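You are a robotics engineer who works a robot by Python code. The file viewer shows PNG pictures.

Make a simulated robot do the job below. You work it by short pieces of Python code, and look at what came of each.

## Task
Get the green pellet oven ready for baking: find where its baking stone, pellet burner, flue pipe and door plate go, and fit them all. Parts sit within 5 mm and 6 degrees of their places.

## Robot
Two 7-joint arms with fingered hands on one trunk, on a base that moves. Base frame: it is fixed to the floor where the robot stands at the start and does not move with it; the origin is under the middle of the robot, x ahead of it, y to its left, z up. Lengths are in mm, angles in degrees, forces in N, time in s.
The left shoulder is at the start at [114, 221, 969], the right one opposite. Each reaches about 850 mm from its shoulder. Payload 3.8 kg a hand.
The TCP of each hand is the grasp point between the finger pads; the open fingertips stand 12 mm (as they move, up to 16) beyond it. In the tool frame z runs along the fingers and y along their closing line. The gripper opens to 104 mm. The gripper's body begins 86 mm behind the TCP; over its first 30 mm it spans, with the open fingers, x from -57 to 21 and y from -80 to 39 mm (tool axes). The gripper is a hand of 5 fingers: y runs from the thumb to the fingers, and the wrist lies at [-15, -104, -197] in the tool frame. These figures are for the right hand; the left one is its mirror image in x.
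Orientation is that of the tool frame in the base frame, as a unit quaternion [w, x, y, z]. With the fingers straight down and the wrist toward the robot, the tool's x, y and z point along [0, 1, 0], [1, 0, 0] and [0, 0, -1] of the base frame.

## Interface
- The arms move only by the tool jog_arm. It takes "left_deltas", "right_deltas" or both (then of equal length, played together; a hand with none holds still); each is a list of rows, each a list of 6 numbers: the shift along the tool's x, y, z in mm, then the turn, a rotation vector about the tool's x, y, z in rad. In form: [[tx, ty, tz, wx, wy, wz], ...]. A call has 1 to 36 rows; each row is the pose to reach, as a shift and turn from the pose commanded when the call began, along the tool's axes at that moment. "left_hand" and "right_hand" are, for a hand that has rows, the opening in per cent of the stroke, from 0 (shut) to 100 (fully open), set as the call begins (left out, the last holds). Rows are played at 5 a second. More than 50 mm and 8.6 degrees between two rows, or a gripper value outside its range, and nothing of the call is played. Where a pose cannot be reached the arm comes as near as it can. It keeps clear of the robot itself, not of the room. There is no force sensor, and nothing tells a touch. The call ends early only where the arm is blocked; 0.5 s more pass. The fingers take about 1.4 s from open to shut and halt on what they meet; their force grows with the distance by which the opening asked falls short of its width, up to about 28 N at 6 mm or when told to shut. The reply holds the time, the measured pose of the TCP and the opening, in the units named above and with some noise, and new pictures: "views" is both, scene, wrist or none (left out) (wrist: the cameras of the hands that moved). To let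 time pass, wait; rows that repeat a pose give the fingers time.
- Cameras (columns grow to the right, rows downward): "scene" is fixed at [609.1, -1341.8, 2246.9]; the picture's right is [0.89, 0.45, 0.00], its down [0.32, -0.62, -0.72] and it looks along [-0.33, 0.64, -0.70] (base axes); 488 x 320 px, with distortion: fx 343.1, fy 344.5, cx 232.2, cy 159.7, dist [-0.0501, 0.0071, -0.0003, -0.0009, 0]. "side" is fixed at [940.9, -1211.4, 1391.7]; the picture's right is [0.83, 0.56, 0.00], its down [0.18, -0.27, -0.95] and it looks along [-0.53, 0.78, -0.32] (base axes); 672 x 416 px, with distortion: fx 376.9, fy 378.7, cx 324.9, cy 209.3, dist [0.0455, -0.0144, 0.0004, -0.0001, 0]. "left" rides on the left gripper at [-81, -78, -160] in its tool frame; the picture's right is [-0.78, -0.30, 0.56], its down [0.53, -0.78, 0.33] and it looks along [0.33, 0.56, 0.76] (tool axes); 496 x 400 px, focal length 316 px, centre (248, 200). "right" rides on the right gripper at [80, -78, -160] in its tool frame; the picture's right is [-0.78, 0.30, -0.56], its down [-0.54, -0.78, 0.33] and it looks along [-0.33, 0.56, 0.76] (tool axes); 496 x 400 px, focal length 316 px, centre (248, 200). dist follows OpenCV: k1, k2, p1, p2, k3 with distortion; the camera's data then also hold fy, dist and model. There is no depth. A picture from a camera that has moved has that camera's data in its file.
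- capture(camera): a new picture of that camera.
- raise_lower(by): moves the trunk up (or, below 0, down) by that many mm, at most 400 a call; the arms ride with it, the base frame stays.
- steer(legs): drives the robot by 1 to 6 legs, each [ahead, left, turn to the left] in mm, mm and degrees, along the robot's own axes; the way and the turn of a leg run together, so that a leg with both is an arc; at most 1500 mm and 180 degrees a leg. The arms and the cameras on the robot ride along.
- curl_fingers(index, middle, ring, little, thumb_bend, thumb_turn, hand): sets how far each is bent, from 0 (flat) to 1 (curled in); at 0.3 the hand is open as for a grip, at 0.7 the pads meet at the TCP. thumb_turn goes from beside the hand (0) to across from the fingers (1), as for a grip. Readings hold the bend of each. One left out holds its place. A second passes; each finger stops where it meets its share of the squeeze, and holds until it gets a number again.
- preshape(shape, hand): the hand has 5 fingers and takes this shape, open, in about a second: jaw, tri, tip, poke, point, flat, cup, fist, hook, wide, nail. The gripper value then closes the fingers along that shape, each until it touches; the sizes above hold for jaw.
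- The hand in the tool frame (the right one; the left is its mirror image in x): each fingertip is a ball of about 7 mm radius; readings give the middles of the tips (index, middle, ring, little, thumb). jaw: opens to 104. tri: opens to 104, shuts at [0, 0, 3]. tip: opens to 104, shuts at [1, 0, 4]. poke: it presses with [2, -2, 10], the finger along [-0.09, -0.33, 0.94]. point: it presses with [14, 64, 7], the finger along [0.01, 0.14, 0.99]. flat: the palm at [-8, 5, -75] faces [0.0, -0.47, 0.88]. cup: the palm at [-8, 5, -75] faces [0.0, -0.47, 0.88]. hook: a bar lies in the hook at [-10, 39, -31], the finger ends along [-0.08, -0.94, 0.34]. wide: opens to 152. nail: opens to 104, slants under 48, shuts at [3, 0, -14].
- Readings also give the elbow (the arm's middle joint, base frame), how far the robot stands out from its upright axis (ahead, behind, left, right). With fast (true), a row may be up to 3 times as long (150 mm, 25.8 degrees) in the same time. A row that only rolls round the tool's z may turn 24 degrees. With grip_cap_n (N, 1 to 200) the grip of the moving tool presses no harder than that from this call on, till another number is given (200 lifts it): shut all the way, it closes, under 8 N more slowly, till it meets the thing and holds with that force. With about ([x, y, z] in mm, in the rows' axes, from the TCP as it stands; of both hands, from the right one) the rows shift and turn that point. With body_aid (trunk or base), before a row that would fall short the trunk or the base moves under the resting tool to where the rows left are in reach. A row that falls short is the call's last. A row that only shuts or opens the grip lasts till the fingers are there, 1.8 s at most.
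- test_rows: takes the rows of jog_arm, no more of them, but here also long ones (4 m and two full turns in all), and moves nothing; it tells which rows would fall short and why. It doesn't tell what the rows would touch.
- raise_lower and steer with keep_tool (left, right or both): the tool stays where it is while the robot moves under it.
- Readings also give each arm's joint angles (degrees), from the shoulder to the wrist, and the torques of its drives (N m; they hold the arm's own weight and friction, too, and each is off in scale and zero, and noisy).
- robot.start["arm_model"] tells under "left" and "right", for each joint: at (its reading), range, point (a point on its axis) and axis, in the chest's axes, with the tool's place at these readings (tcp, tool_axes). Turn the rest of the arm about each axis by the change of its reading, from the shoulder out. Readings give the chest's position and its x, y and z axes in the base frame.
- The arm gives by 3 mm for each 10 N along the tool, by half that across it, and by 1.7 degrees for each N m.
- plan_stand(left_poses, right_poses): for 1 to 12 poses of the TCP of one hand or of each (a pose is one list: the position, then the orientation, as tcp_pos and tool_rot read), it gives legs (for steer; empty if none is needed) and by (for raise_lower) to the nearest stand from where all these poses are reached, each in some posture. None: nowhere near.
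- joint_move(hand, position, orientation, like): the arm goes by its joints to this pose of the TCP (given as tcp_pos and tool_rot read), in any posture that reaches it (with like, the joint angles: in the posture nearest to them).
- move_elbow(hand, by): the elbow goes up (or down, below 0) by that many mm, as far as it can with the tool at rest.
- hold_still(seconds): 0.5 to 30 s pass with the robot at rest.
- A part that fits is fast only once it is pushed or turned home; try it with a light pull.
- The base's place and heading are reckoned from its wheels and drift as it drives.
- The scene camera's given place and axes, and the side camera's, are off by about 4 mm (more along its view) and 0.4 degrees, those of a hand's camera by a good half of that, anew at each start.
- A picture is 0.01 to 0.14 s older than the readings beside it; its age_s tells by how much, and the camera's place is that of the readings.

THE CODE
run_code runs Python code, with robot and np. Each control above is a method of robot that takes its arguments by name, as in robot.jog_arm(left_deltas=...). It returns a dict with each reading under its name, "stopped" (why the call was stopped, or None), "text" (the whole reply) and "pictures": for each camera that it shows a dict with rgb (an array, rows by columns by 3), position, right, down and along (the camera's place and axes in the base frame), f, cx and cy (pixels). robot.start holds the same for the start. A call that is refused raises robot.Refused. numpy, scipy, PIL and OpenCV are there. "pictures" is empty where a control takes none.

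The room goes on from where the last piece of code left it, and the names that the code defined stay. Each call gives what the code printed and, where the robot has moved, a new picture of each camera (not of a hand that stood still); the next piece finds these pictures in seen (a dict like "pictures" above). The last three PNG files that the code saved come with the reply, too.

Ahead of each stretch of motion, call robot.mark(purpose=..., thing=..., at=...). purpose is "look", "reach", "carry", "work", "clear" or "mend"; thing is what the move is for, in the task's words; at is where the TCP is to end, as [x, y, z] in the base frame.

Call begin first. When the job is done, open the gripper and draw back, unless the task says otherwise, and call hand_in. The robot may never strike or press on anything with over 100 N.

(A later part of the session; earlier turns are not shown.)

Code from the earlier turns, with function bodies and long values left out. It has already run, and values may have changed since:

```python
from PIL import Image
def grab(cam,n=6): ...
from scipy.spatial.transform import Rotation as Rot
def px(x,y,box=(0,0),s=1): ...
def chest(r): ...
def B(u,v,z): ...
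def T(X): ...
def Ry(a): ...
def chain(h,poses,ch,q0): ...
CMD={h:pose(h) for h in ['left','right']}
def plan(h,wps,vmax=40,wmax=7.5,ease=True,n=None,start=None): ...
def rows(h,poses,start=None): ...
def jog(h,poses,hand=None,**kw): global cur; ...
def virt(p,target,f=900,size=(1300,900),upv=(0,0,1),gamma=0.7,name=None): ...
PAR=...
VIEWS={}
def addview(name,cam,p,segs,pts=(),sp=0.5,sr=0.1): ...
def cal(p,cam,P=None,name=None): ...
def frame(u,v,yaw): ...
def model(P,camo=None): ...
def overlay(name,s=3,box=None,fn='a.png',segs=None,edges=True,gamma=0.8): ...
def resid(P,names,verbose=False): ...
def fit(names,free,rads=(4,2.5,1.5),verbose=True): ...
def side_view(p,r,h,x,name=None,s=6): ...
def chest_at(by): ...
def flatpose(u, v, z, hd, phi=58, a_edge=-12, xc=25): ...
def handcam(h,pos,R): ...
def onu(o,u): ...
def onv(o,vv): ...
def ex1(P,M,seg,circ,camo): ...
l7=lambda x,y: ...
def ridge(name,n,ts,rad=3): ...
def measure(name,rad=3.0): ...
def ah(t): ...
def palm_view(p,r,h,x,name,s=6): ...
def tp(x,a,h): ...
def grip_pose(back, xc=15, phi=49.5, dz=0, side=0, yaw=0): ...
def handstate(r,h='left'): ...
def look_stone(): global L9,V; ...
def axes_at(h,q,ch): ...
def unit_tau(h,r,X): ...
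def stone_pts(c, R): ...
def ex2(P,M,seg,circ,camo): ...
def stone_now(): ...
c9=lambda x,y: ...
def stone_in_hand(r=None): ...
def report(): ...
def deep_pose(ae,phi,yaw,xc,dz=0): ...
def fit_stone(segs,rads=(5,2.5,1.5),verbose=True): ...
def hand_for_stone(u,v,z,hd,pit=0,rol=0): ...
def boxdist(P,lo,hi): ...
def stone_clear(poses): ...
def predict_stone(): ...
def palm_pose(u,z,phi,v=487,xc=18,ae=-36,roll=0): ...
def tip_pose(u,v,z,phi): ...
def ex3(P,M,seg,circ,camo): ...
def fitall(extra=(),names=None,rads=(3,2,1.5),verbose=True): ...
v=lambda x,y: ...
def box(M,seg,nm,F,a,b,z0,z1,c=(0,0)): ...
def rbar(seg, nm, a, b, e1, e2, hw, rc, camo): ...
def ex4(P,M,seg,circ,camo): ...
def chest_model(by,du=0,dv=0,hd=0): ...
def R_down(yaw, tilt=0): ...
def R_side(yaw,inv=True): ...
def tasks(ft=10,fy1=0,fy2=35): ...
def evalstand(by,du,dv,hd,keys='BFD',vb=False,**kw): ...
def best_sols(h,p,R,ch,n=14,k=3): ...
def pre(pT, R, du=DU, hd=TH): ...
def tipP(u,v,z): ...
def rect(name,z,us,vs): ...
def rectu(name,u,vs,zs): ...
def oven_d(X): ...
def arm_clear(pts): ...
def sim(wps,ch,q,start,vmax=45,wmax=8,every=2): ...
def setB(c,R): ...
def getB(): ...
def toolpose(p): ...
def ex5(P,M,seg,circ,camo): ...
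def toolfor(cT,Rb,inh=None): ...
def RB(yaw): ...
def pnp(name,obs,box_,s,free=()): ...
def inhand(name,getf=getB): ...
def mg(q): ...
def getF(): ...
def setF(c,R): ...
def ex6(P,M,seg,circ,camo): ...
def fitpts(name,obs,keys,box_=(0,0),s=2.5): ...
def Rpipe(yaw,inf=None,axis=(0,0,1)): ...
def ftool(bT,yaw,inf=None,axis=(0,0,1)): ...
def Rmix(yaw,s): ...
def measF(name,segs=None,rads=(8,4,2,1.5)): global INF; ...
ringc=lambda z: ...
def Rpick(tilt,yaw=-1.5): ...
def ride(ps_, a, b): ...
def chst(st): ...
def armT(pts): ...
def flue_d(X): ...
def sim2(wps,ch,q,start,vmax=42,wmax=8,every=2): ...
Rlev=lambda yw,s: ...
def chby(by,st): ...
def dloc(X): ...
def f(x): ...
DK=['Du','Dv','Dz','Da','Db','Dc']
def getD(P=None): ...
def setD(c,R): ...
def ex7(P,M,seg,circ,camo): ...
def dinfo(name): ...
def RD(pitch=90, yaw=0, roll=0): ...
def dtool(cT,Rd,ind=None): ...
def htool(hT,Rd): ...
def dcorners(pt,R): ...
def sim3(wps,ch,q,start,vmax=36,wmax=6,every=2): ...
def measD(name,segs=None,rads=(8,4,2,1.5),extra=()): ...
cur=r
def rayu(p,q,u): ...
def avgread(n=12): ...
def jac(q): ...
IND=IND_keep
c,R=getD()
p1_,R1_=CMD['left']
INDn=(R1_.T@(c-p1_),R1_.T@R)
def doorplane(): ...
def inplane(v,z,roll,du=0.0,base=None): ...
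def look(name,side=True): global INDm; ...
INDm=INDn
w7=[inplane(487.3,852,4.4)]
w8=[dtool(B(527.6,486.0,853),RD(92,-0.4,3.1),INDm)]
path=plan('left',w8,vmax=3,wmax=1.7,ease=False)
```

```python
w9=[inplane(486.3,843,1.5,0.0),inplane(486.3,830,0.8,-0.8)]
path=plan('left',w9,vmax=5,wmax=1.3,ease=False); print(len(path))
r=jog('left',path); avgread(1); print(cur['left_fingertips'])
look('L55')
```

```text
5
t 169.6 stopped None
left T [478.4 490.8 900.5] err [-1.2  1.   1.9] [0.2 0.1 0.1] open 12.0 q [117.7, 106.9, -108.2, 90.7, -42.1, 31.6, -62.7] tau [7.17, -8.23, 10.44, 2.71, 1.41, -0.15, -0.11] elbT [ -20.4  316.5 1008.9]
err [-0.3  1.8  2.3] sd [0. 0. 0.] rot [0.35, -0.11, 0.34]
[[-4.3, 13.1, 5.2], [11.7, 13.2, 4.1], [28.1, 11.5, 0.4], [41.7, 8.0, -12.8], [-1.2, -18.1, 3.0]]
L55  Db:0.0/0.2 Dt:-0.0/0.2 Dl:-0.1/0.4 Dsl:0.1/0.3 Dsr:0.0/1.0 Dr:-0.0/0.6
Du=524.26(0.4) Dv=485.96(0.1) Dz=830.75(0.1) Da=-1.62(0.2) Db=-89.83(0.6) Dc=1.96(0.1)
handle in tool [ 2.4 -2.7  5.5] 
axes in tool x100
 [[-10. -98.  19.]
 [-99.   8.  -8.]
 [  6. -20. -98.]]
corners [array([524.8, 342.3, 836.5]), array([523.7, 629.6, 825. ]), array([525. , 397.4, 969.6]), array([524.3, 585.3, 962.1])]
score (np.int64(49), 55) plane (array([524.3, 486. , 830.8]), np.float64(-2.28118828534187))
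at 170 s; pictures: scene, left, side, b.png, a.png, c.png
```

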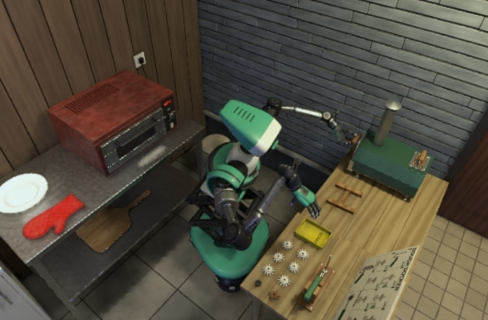

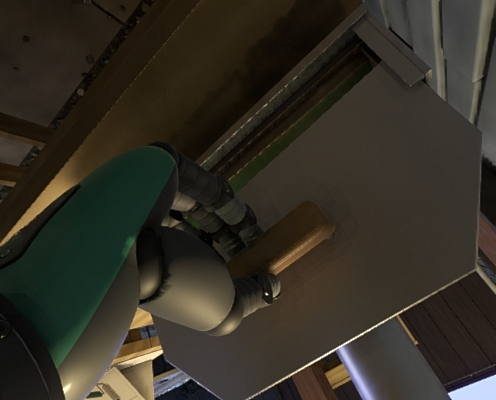

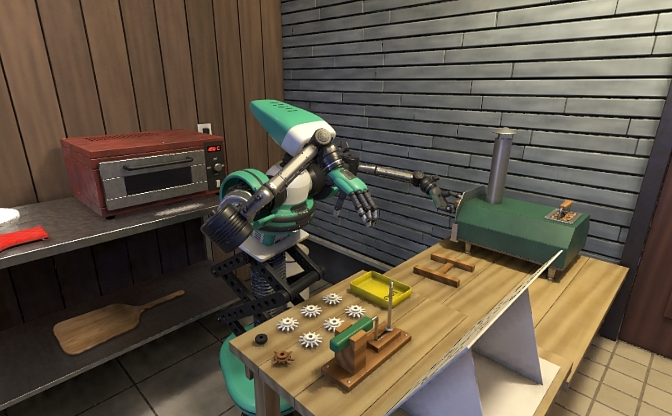

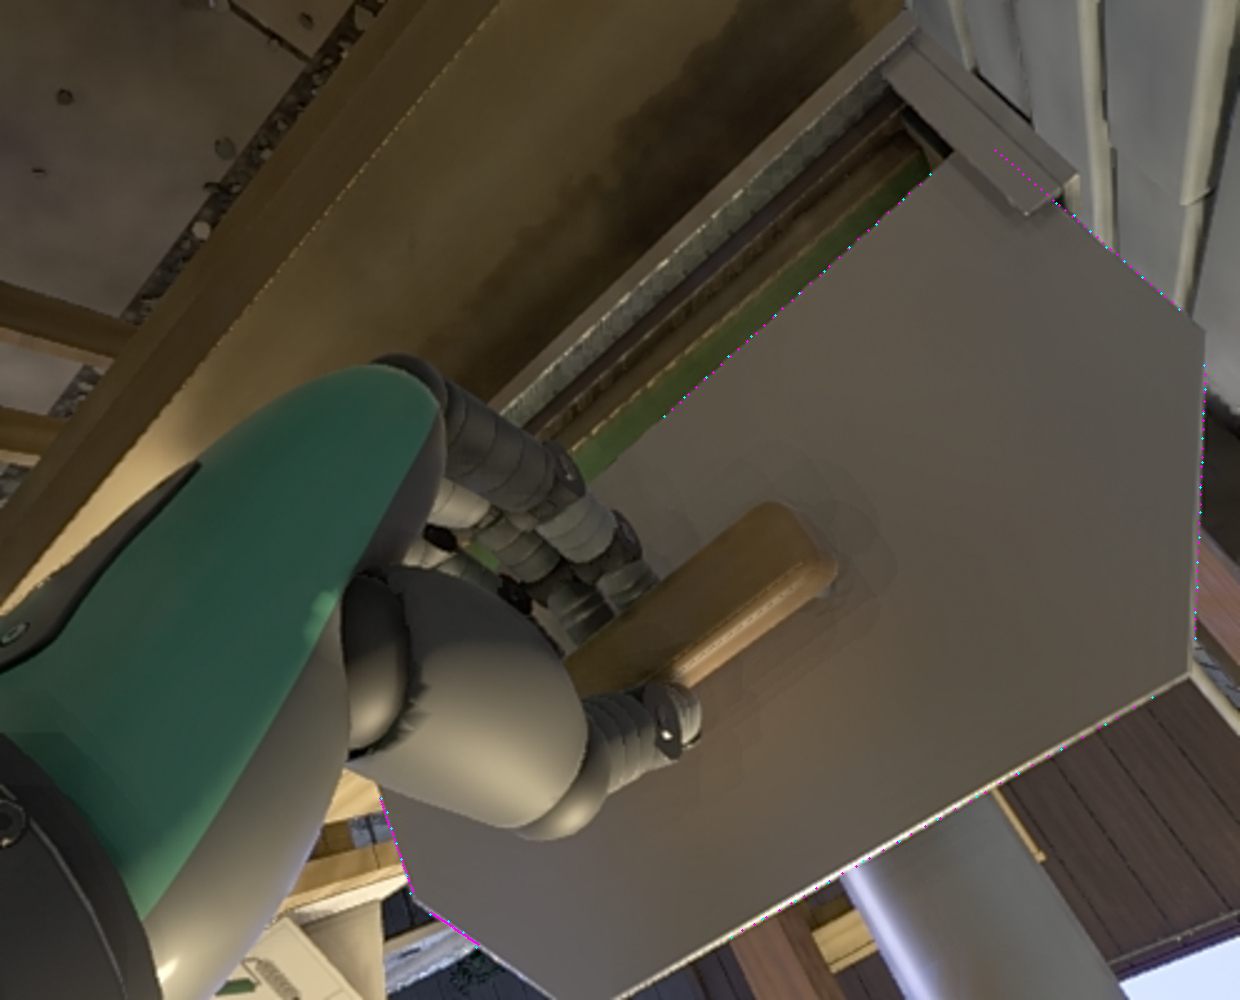

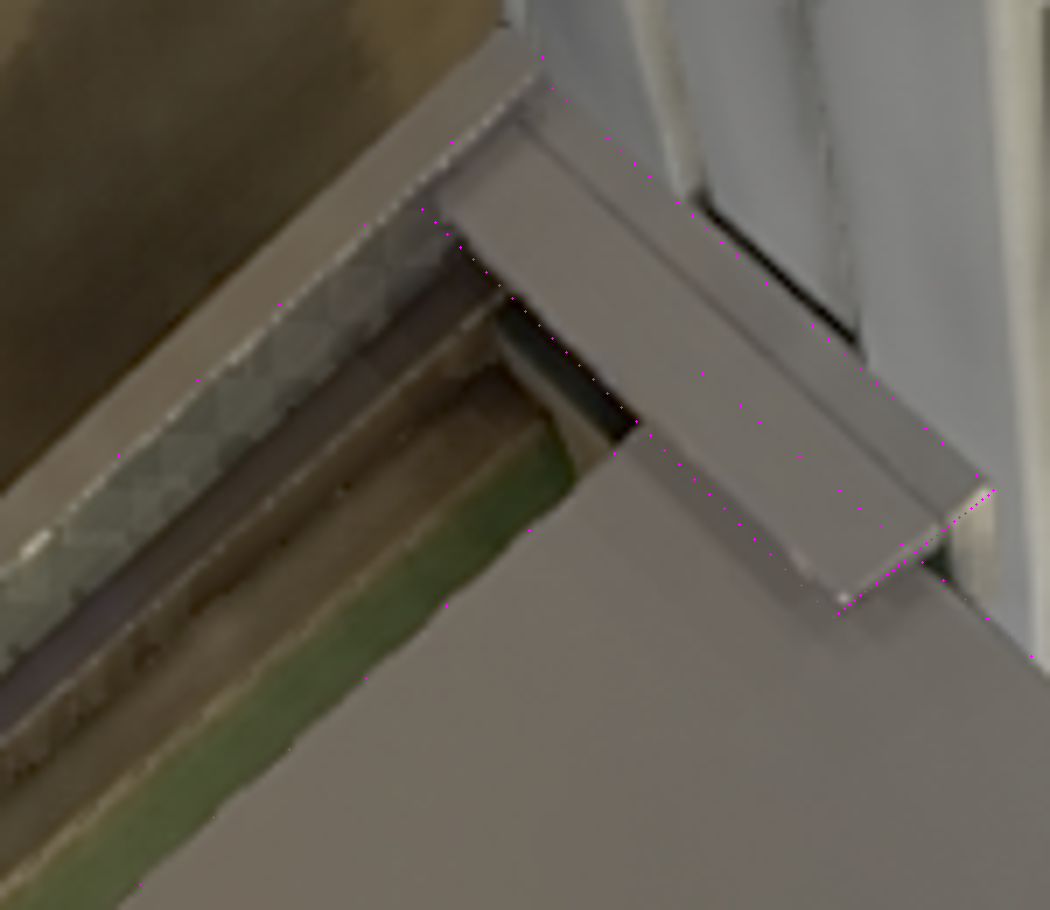

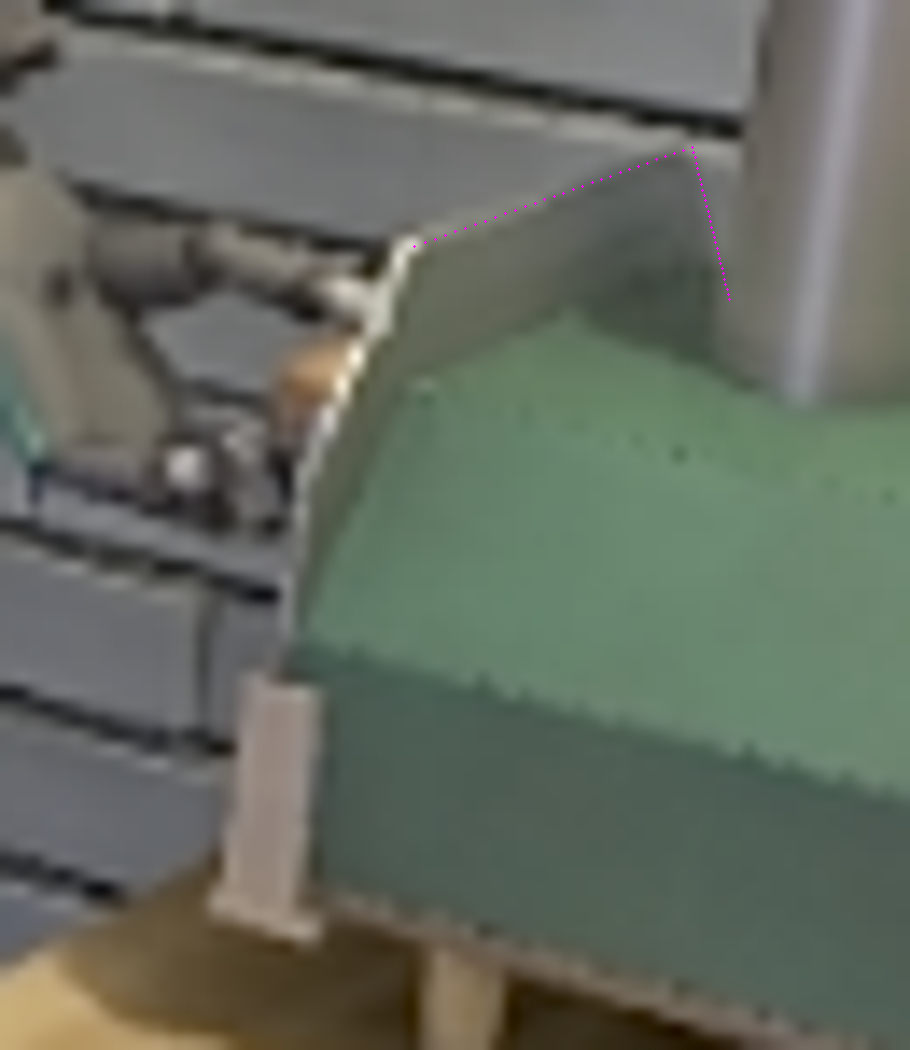

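```python
w10=[inplane(486.4,818,0.0,-1.2),inplane(486.4,790.0,0.3,-1.2)]
path=plan('left',w10,vmax=7,wmax=1.2,ease=True); print(len(path),T(path[-1][0]))
r=jog('left',path); avgread(1); print(cur['left_fingertips'])
look('L56')
```

```text
8 [478.4 487.2 858. ]
t 171.5 stopped None
left T [478.  488.9 860.6] err [-0.4  1.7  2.6] [-0.1 -0.3  0.3] open 11.9 q [120.9, 106.1, -117.5, 89.7, -34.6, 26.7, -74.1] tau [6.69, -9.25, 9.57, 2.69, 1.0, 0.24, -0.09] elbT [ -10.8  317.6 1001.2]
err [1.5 1.5 3.6] sd [0. 0. 0.] rot [0.02, -0.52, 0.29]
[[-4.3, 13.1, 5.2], [12.7, 13.0, 3.6], [27.9, 10.7, -0.9], [41.7, 8.0, -12.8], [0.2, -18.5, 3.2]]
L56  Db:-0.2/0.8 Dt:-0.0/0.2 Dl:0.1/0.7 Dsl:-0.1/0.2 Dsr:-0.1/0.4 Dr:-0.0/0.7
Du=522.71(0.4) Dv=485.67(0.1) Dz=791.32(0.1) Da=3.37(0.2) Db=-95.58(0.4) Dc=3.49(0.1)
handle in tool [ 6.5 -0.6 -4.2] 
axes in tool x100
 [[ -9. -99.  10.]
 [-99.   7. -15.]
 [ 14. -11. -98.]]
corners [array([533.5, 342.3, 792. ]), array([511.9, 629. , 790.6]), array([516.5, 391.6, 926.3]), array([502.4, 579.1, 925.4])]
score (np.int64(40), 52) plane (array([522.7, 485.7, 791.3]), np.float64(-0.2832485403463813))
at 171 s; pictures: scene, left, side, b.png, a.png, c.png
```

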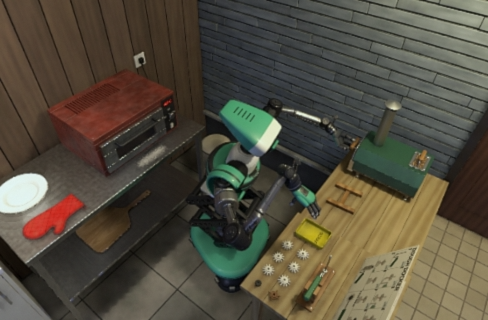

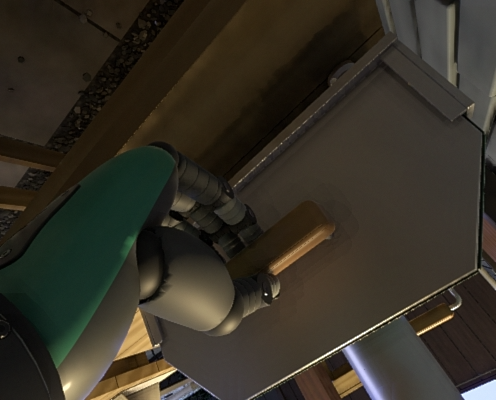

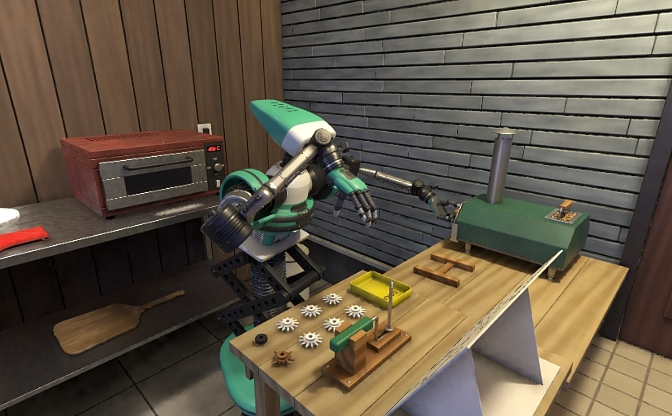

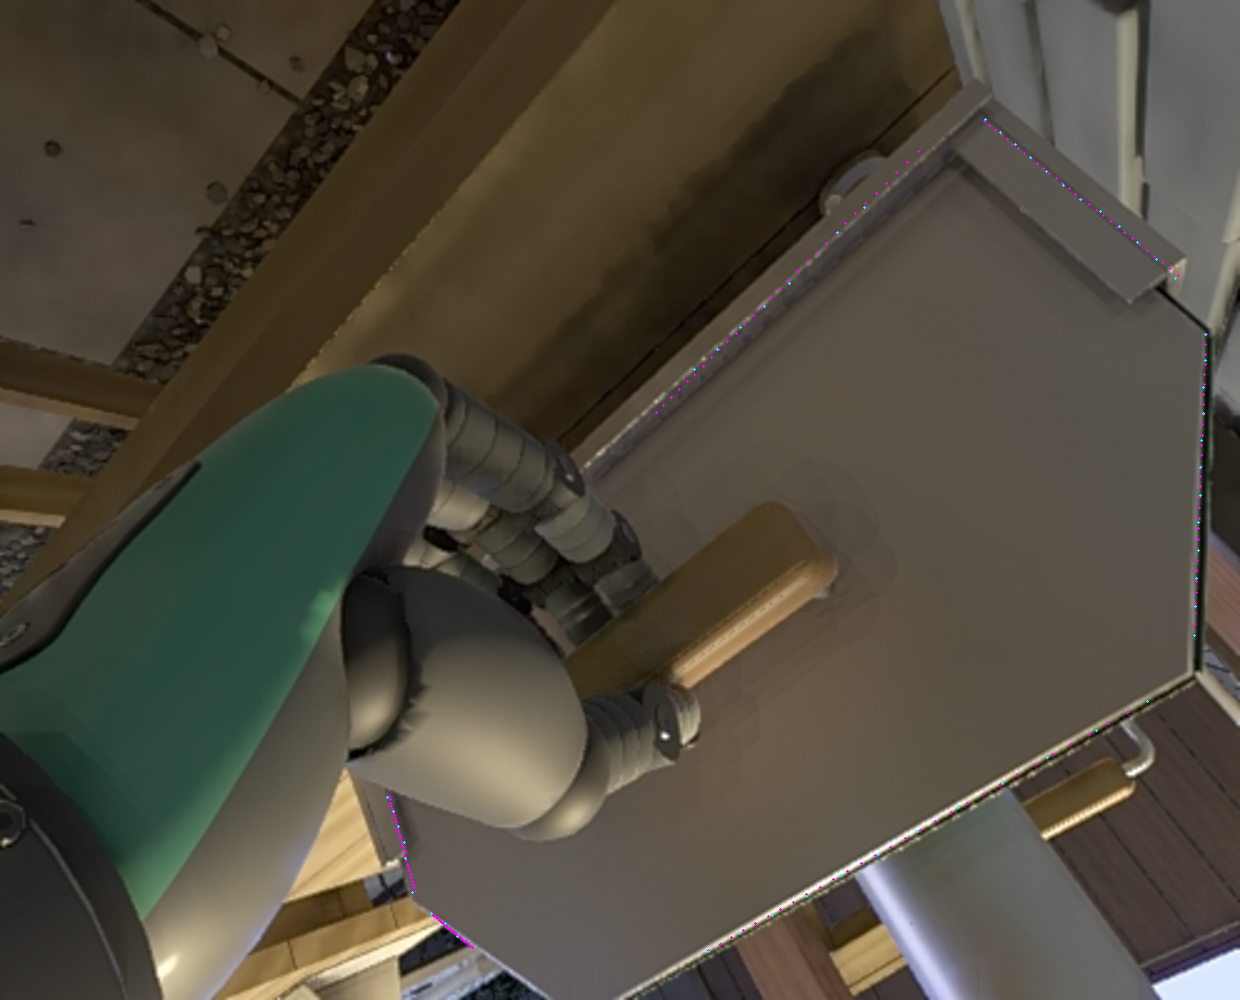

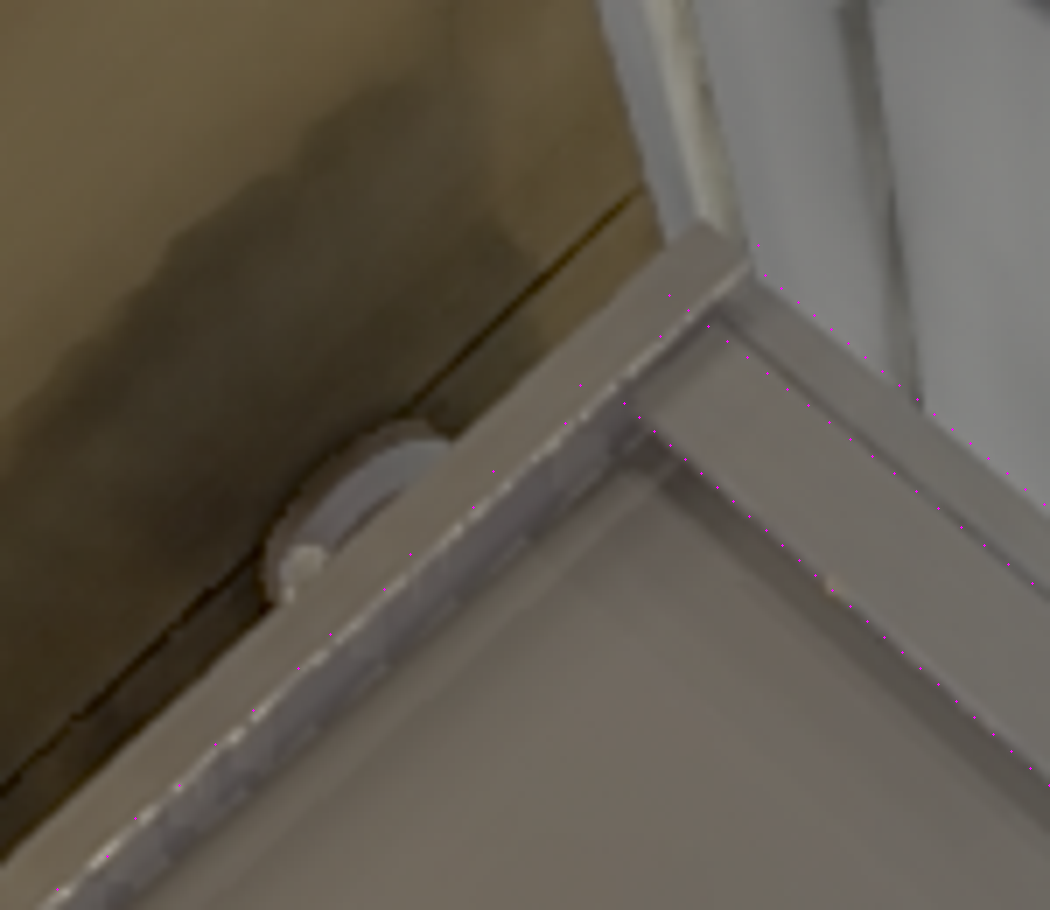

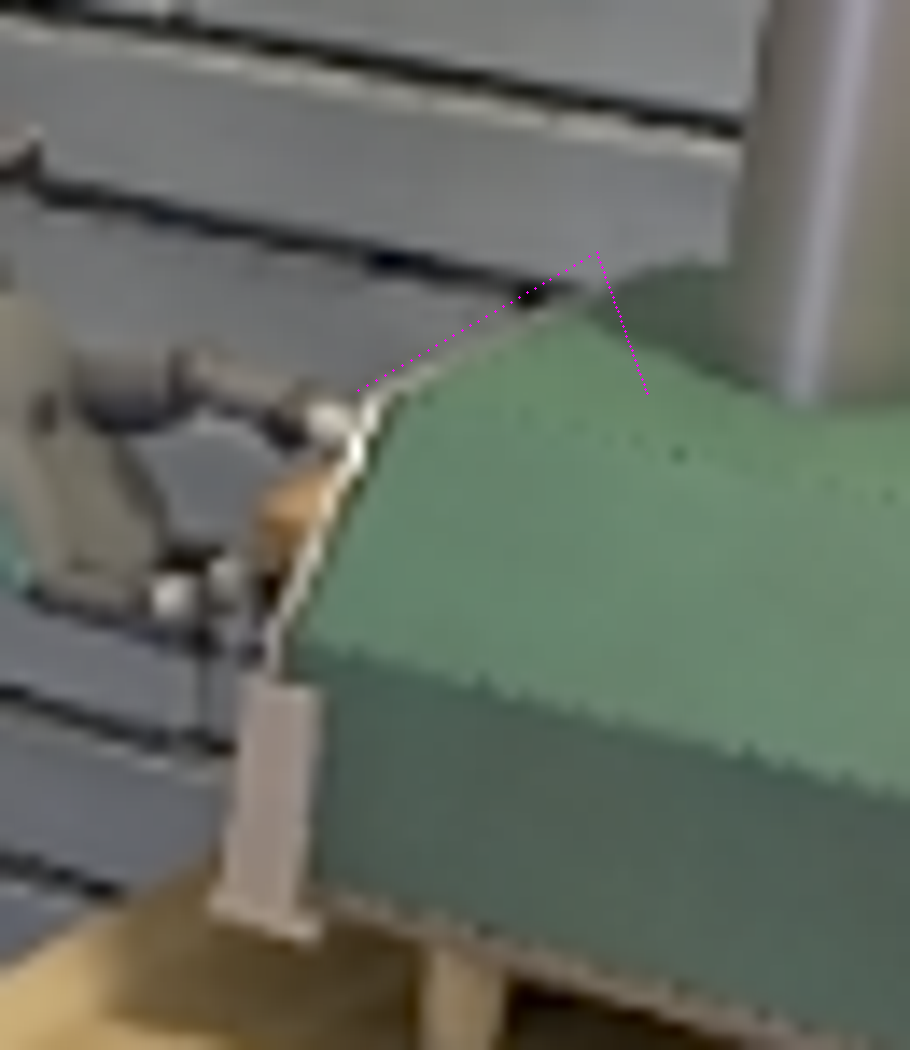

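```python
p0,R0=CMD['left']
pa=p0+B(0,0,2)
wps=[(pa+B(-45,0,0),R0),(pa+B(-140,-25,40),Rot.from_rotvec(B(0,1,0)*np.radians(12)).as_matrix()@R0)]
path=[(p0+B(0,0,1),R0),(pa,R0)]+plan('left',wps,vmax=28,wmax=4,start=(pa,R0))
o=chain('left',path,chest(cur),np.array(cur['left_joint angles']))
for (q_,e,p),(pt,R) in zip(o,path): print(T(pt).round(0),q_.round(0),round(e,1),armT(p))
t_=robot.test_rows(left_deltas=rows('left',path))['text']; print(t_)
if t_.startswith('every row'):
    robot.mark(purpose='clear',thing='door plate',at=[float(x) for x in path[-1][0]])
    r=jog('left',path,hand=100)
    pl=grab('left',16); addview('L57','left',pl,['Dt','Dsl','Dsr'])
    overlay('L57',s=2.5,fn='a.png',gamma=0.6,edges=False,segs=['sillt'])
    ps=grab('side',32); addview('S57','side',ps,['Dr'])
    overlay('S57',s=6,box=(420,115,610,290),fn='c.png',gamma=0.7,edges=False,segs=['sillt'])
```

```text
[478. 487. 859.] [ 121.  106. -118.   90.  -35.   27.  -74.] 0.0 elb [ -13.  320. 1004.] wr [264. 479. 922.]
[478. 487. 860.] [ 121.  106. -117.   90.  -35.   27.  -74.] 0.0 elb [ -13.  320. 1004.] wr [264. 479. 923.]
[470. 488. 860.] [ 120.  108. -117.   91.  -35.   27.  -74.] 0.0 elb [ -20.  318. 1002.] wr [255. 480. 923.]
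[451. 489. 860.] [ 120.  111. -116.   92.  -36.   29.  -75.] 0.0 elb [ -35.  311. 1000.] wr [237. 481. 923.]
[428. 486. 860.] [ 118.  115. -113.   95.  -38.   31.  -74.] 0.0 elb [ -54.  301. 1000.] wr [214. 478. 926.]
[405. 482. 864.] [ 113.  119. -108.   98.  -42.   33.  -70.] 0.0 elb [ -71.  292. 1009.] wr [195. 474. 940.]
[383. 477. 872.] [ 108.  122. -102.  102.  -45.   36.  -66.] 0.0 elb [ -87.  282. 1020.] wr [177. 469. 958.]
[361. 471. 884.] [105. 126. -97. 105. -48.  39. -62.] 0.0 elb [-103.  270. 1032.] wr [159. 463. 980.]
[346. 465. 895.] [102. 129. -94. 107. -49.  42. -59.] 0.0 elb [-113.  260. 1041.] wr [147. 457. 998.]
[338. 462. 900.] [101. 130. -92. 108. -49.  43. -58.] 0.0 elb [-118.  256. 1046.] wr [ 142.  454. 1007.]
every row is in reach
left fingertips at the last pose, as now bent (base frame): [[422.0, 395.0, 888.0], [418.0, 380.0, 887.0], [409.0, 365.0, 888.0], [393.0, 355.0, 890.0], [420.0, 389.0, 919.0]]
t 173.9 stopped None
left T [336.8 459.1 899.8] err [-1.6 -3.1 -0.2] [-0.   0.1  0. ] open 98.2 q [104.0, 130.2, -93.3, 108.1, -52.3, 44.3, -56.6] tau [-0.6, 0.81, 8.4, -0.15, 0.7, -0.8, -0.02] elbT [-121.3  255.2 1038. ]
at 174 s; pictures: scene, left, side, a.png, c.png
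```

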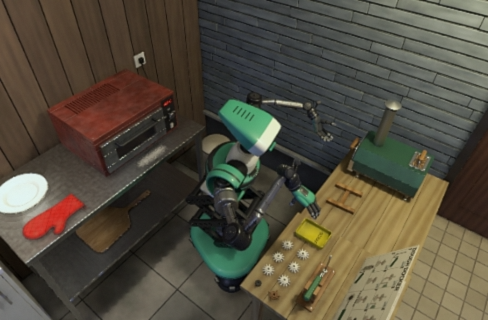

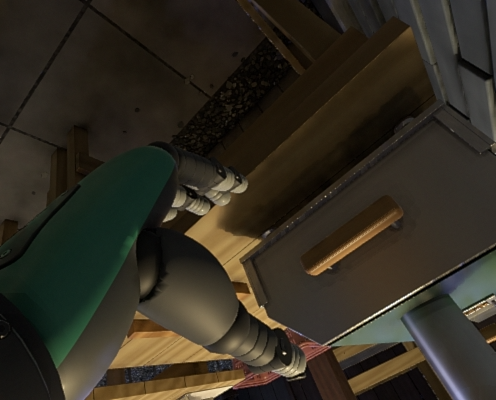

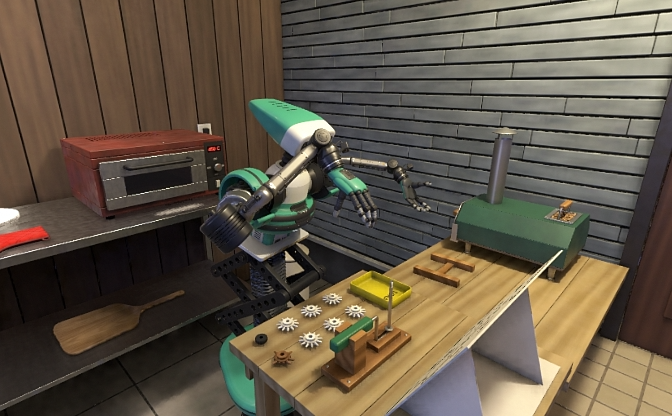

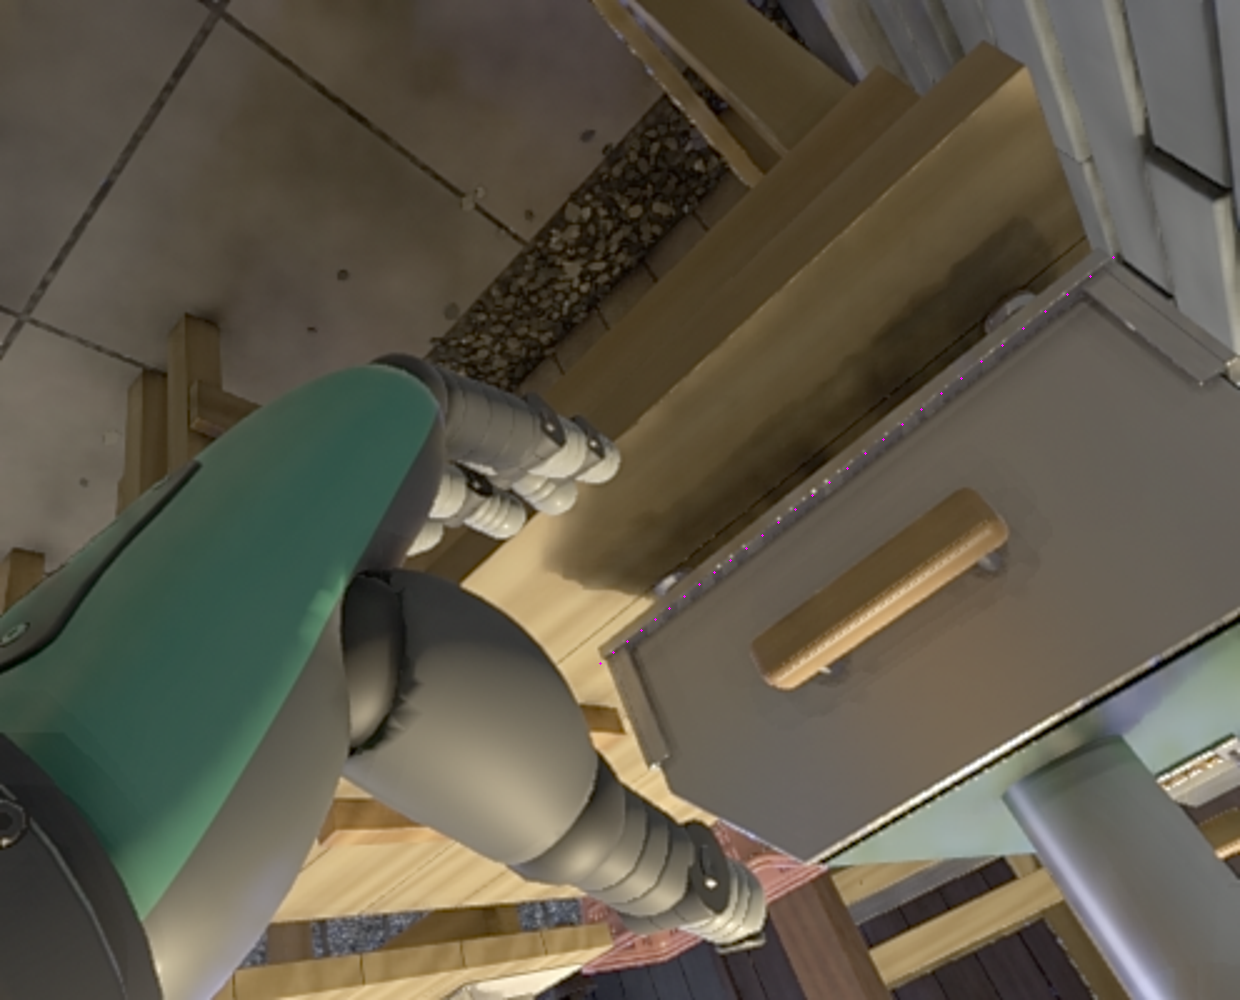

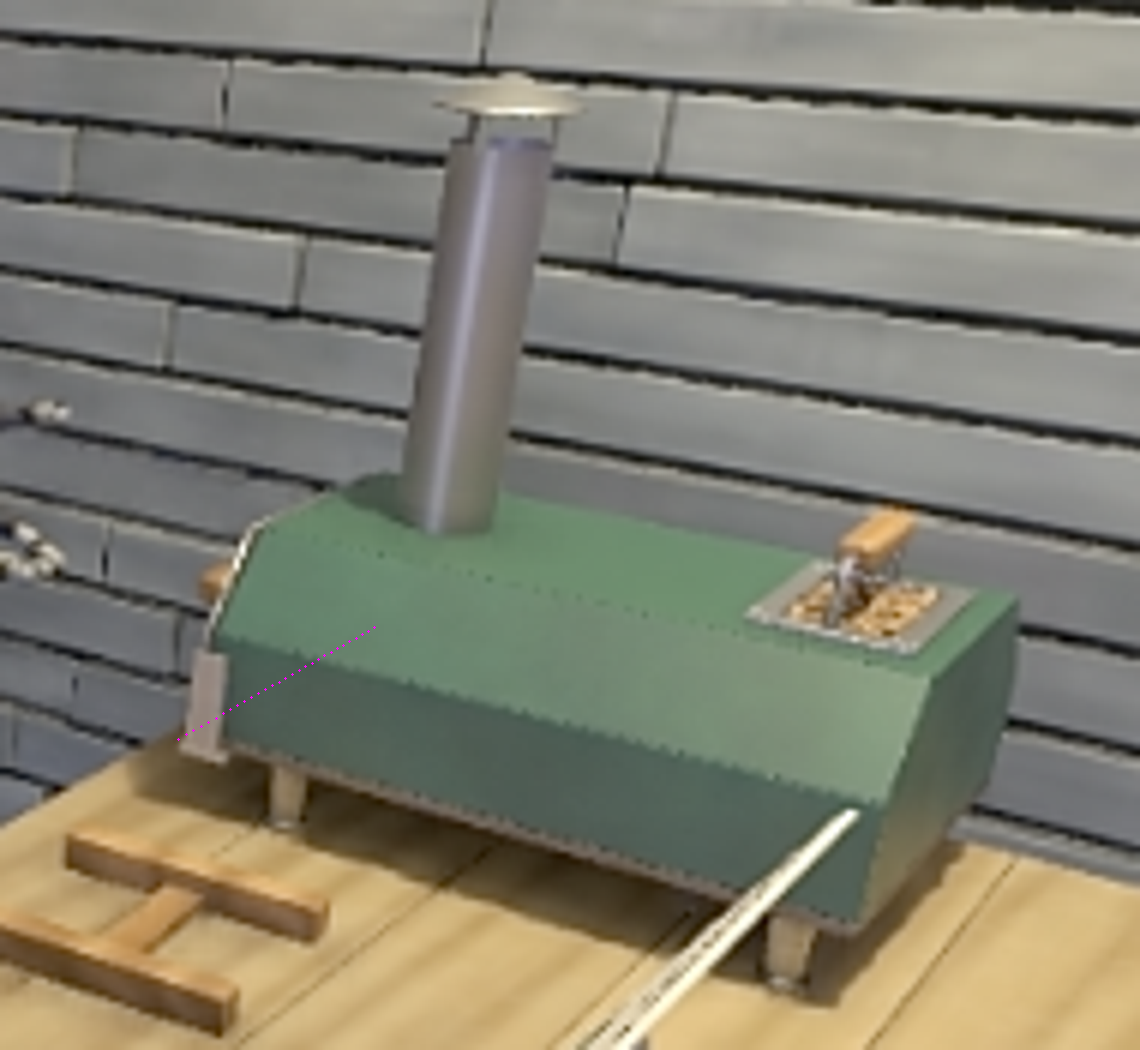

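```python
pL=cal(VIEWS['L57']['p'],'left',name='L57')
v_=virt(pL,B(525,486,860),f=1300,size=(1300,800),gamma=0.55,name='a.png')
# handle and top edge of the door from this view
for nm,xy,u in (('door top right',(812,862),524),('door top mid',(1030,737),524),('door top left',(1230,616),524),('bracket R top inner',(668,757),520.5),('bracket L top inner',(1203,385),520.5)):
    print(nm,rayu(pL,px(*xy,(0,0),2.5),u).round(1))
overlay('S57',s=16,box=(440,190,500,250),fn='b.png',gamma=0.7,edges=False,segs=['osnr'])
s0=np.asarray(robot.start['pictures']['side']['rgb']); s1=grab('side',8)['rgb'].astype('uint8')
c0=np.asarray(robot.start['pictures']['scene']['rgb']); c1=grab('scene',8)['rgb'].astype('uint8')
W=Image.new('RGB',(1344,416+441)); W.paste(Image.fromarray(s0),(0,0)); W.paste(Image.fromarray(s1),(672,0))
W.paste(Image.fromarray(c0).resize((672,441),Image.BICUBIC),(0,416)); W.paste(Image.fromarray(c1).resize((672,441),Image.BICUBIC),(672,416)); W.save('c.png')
```

```text
door top right [524.  392.1 925.7]
door top mid [524.  496.  926.6]
door top left [524.  574.5 925.5]
bracket R top inner [520.5 348.5 853.4]
bracket L top inner [520.5 623.1 854.6]
at 174 s; pictures: a.png, b.png, c.png
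```

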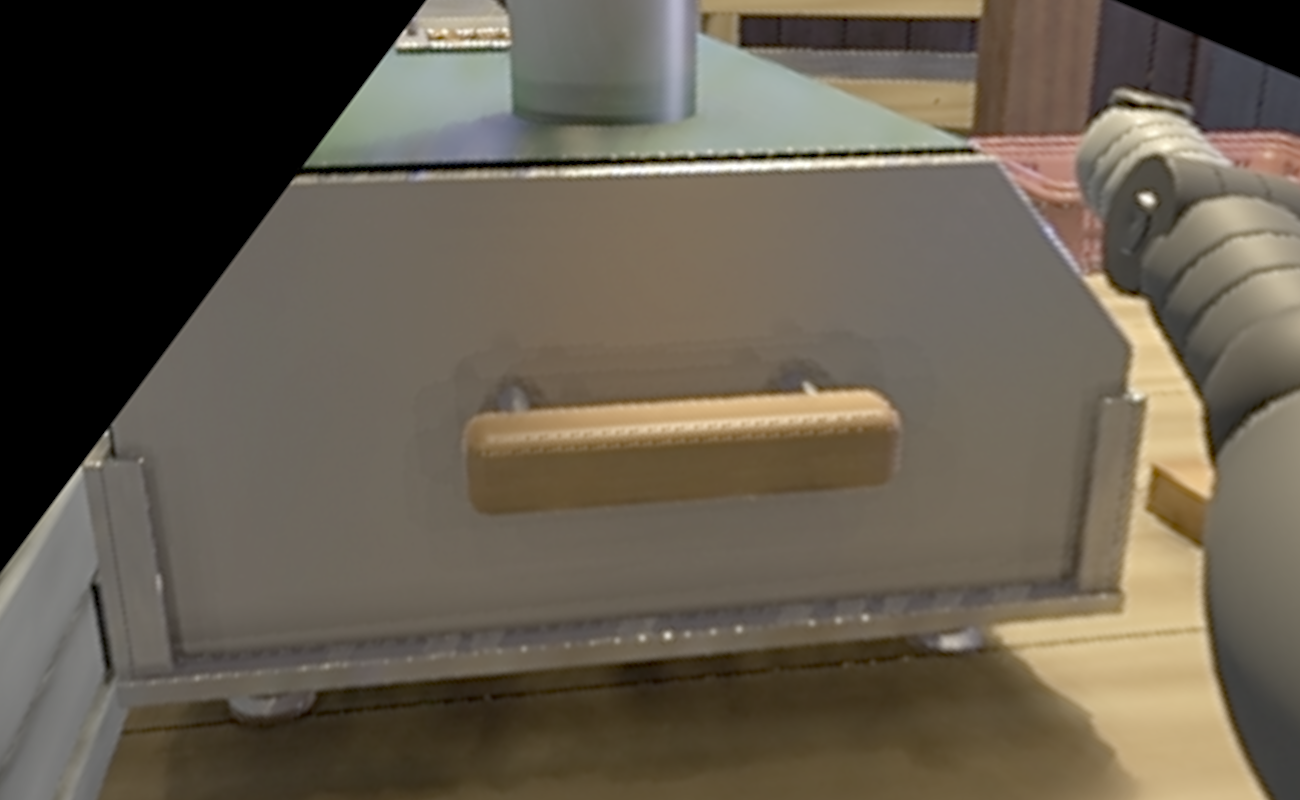

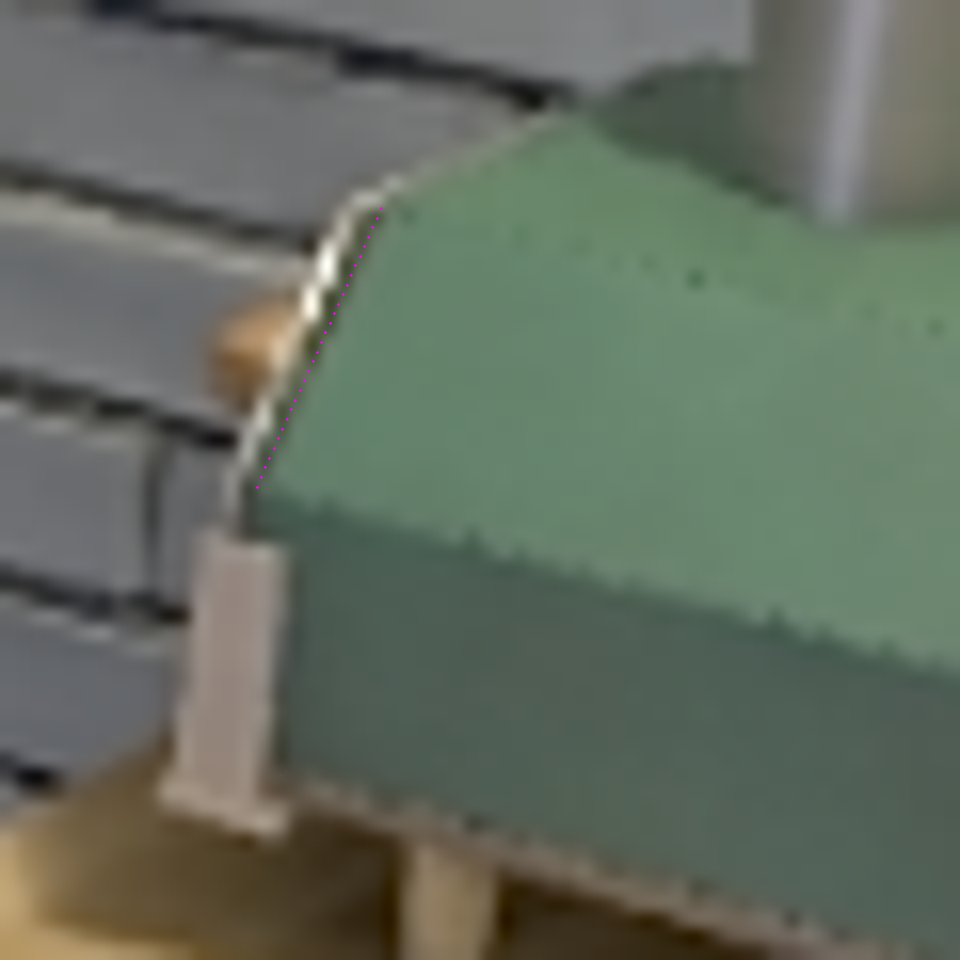

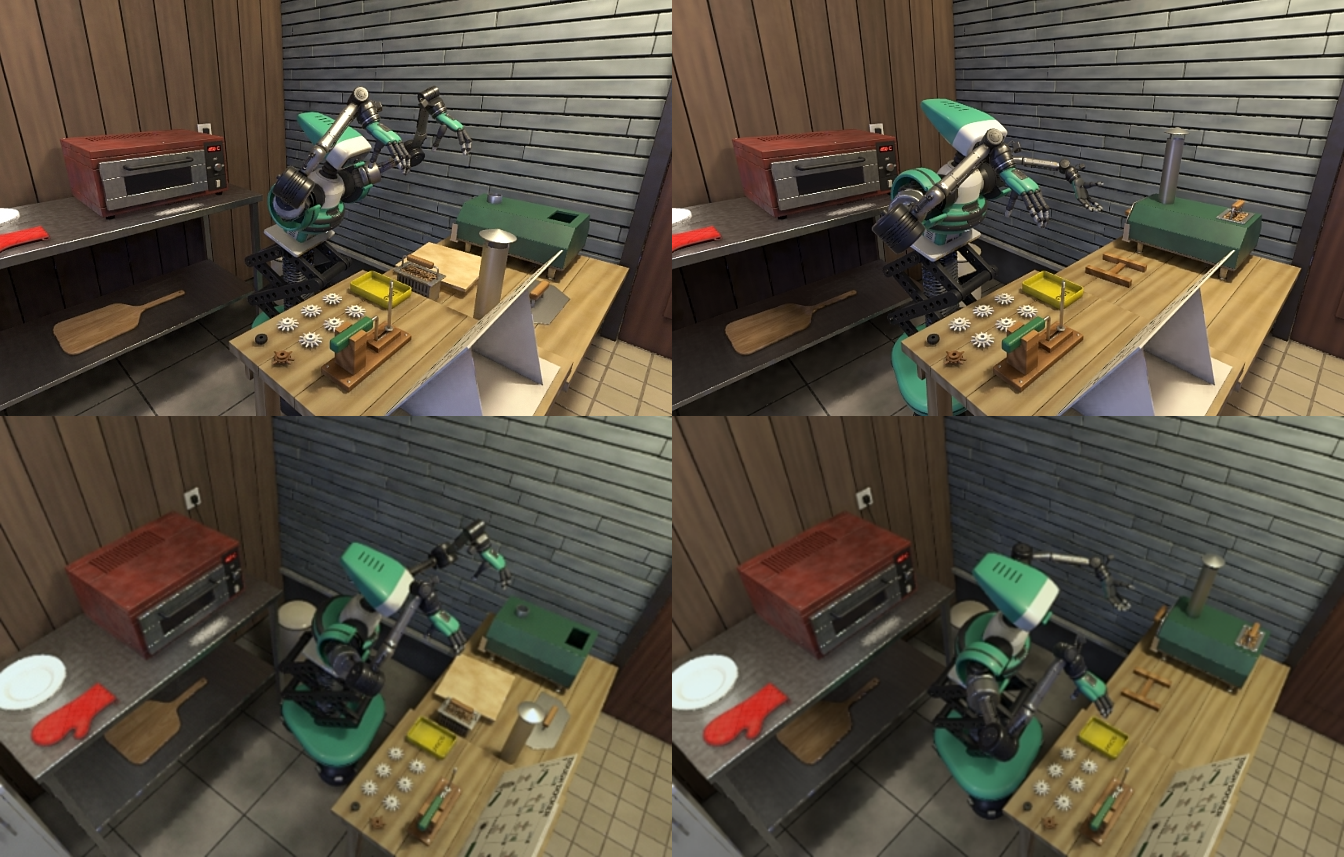

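Request:
hand_in()

```text
Handed in.
```

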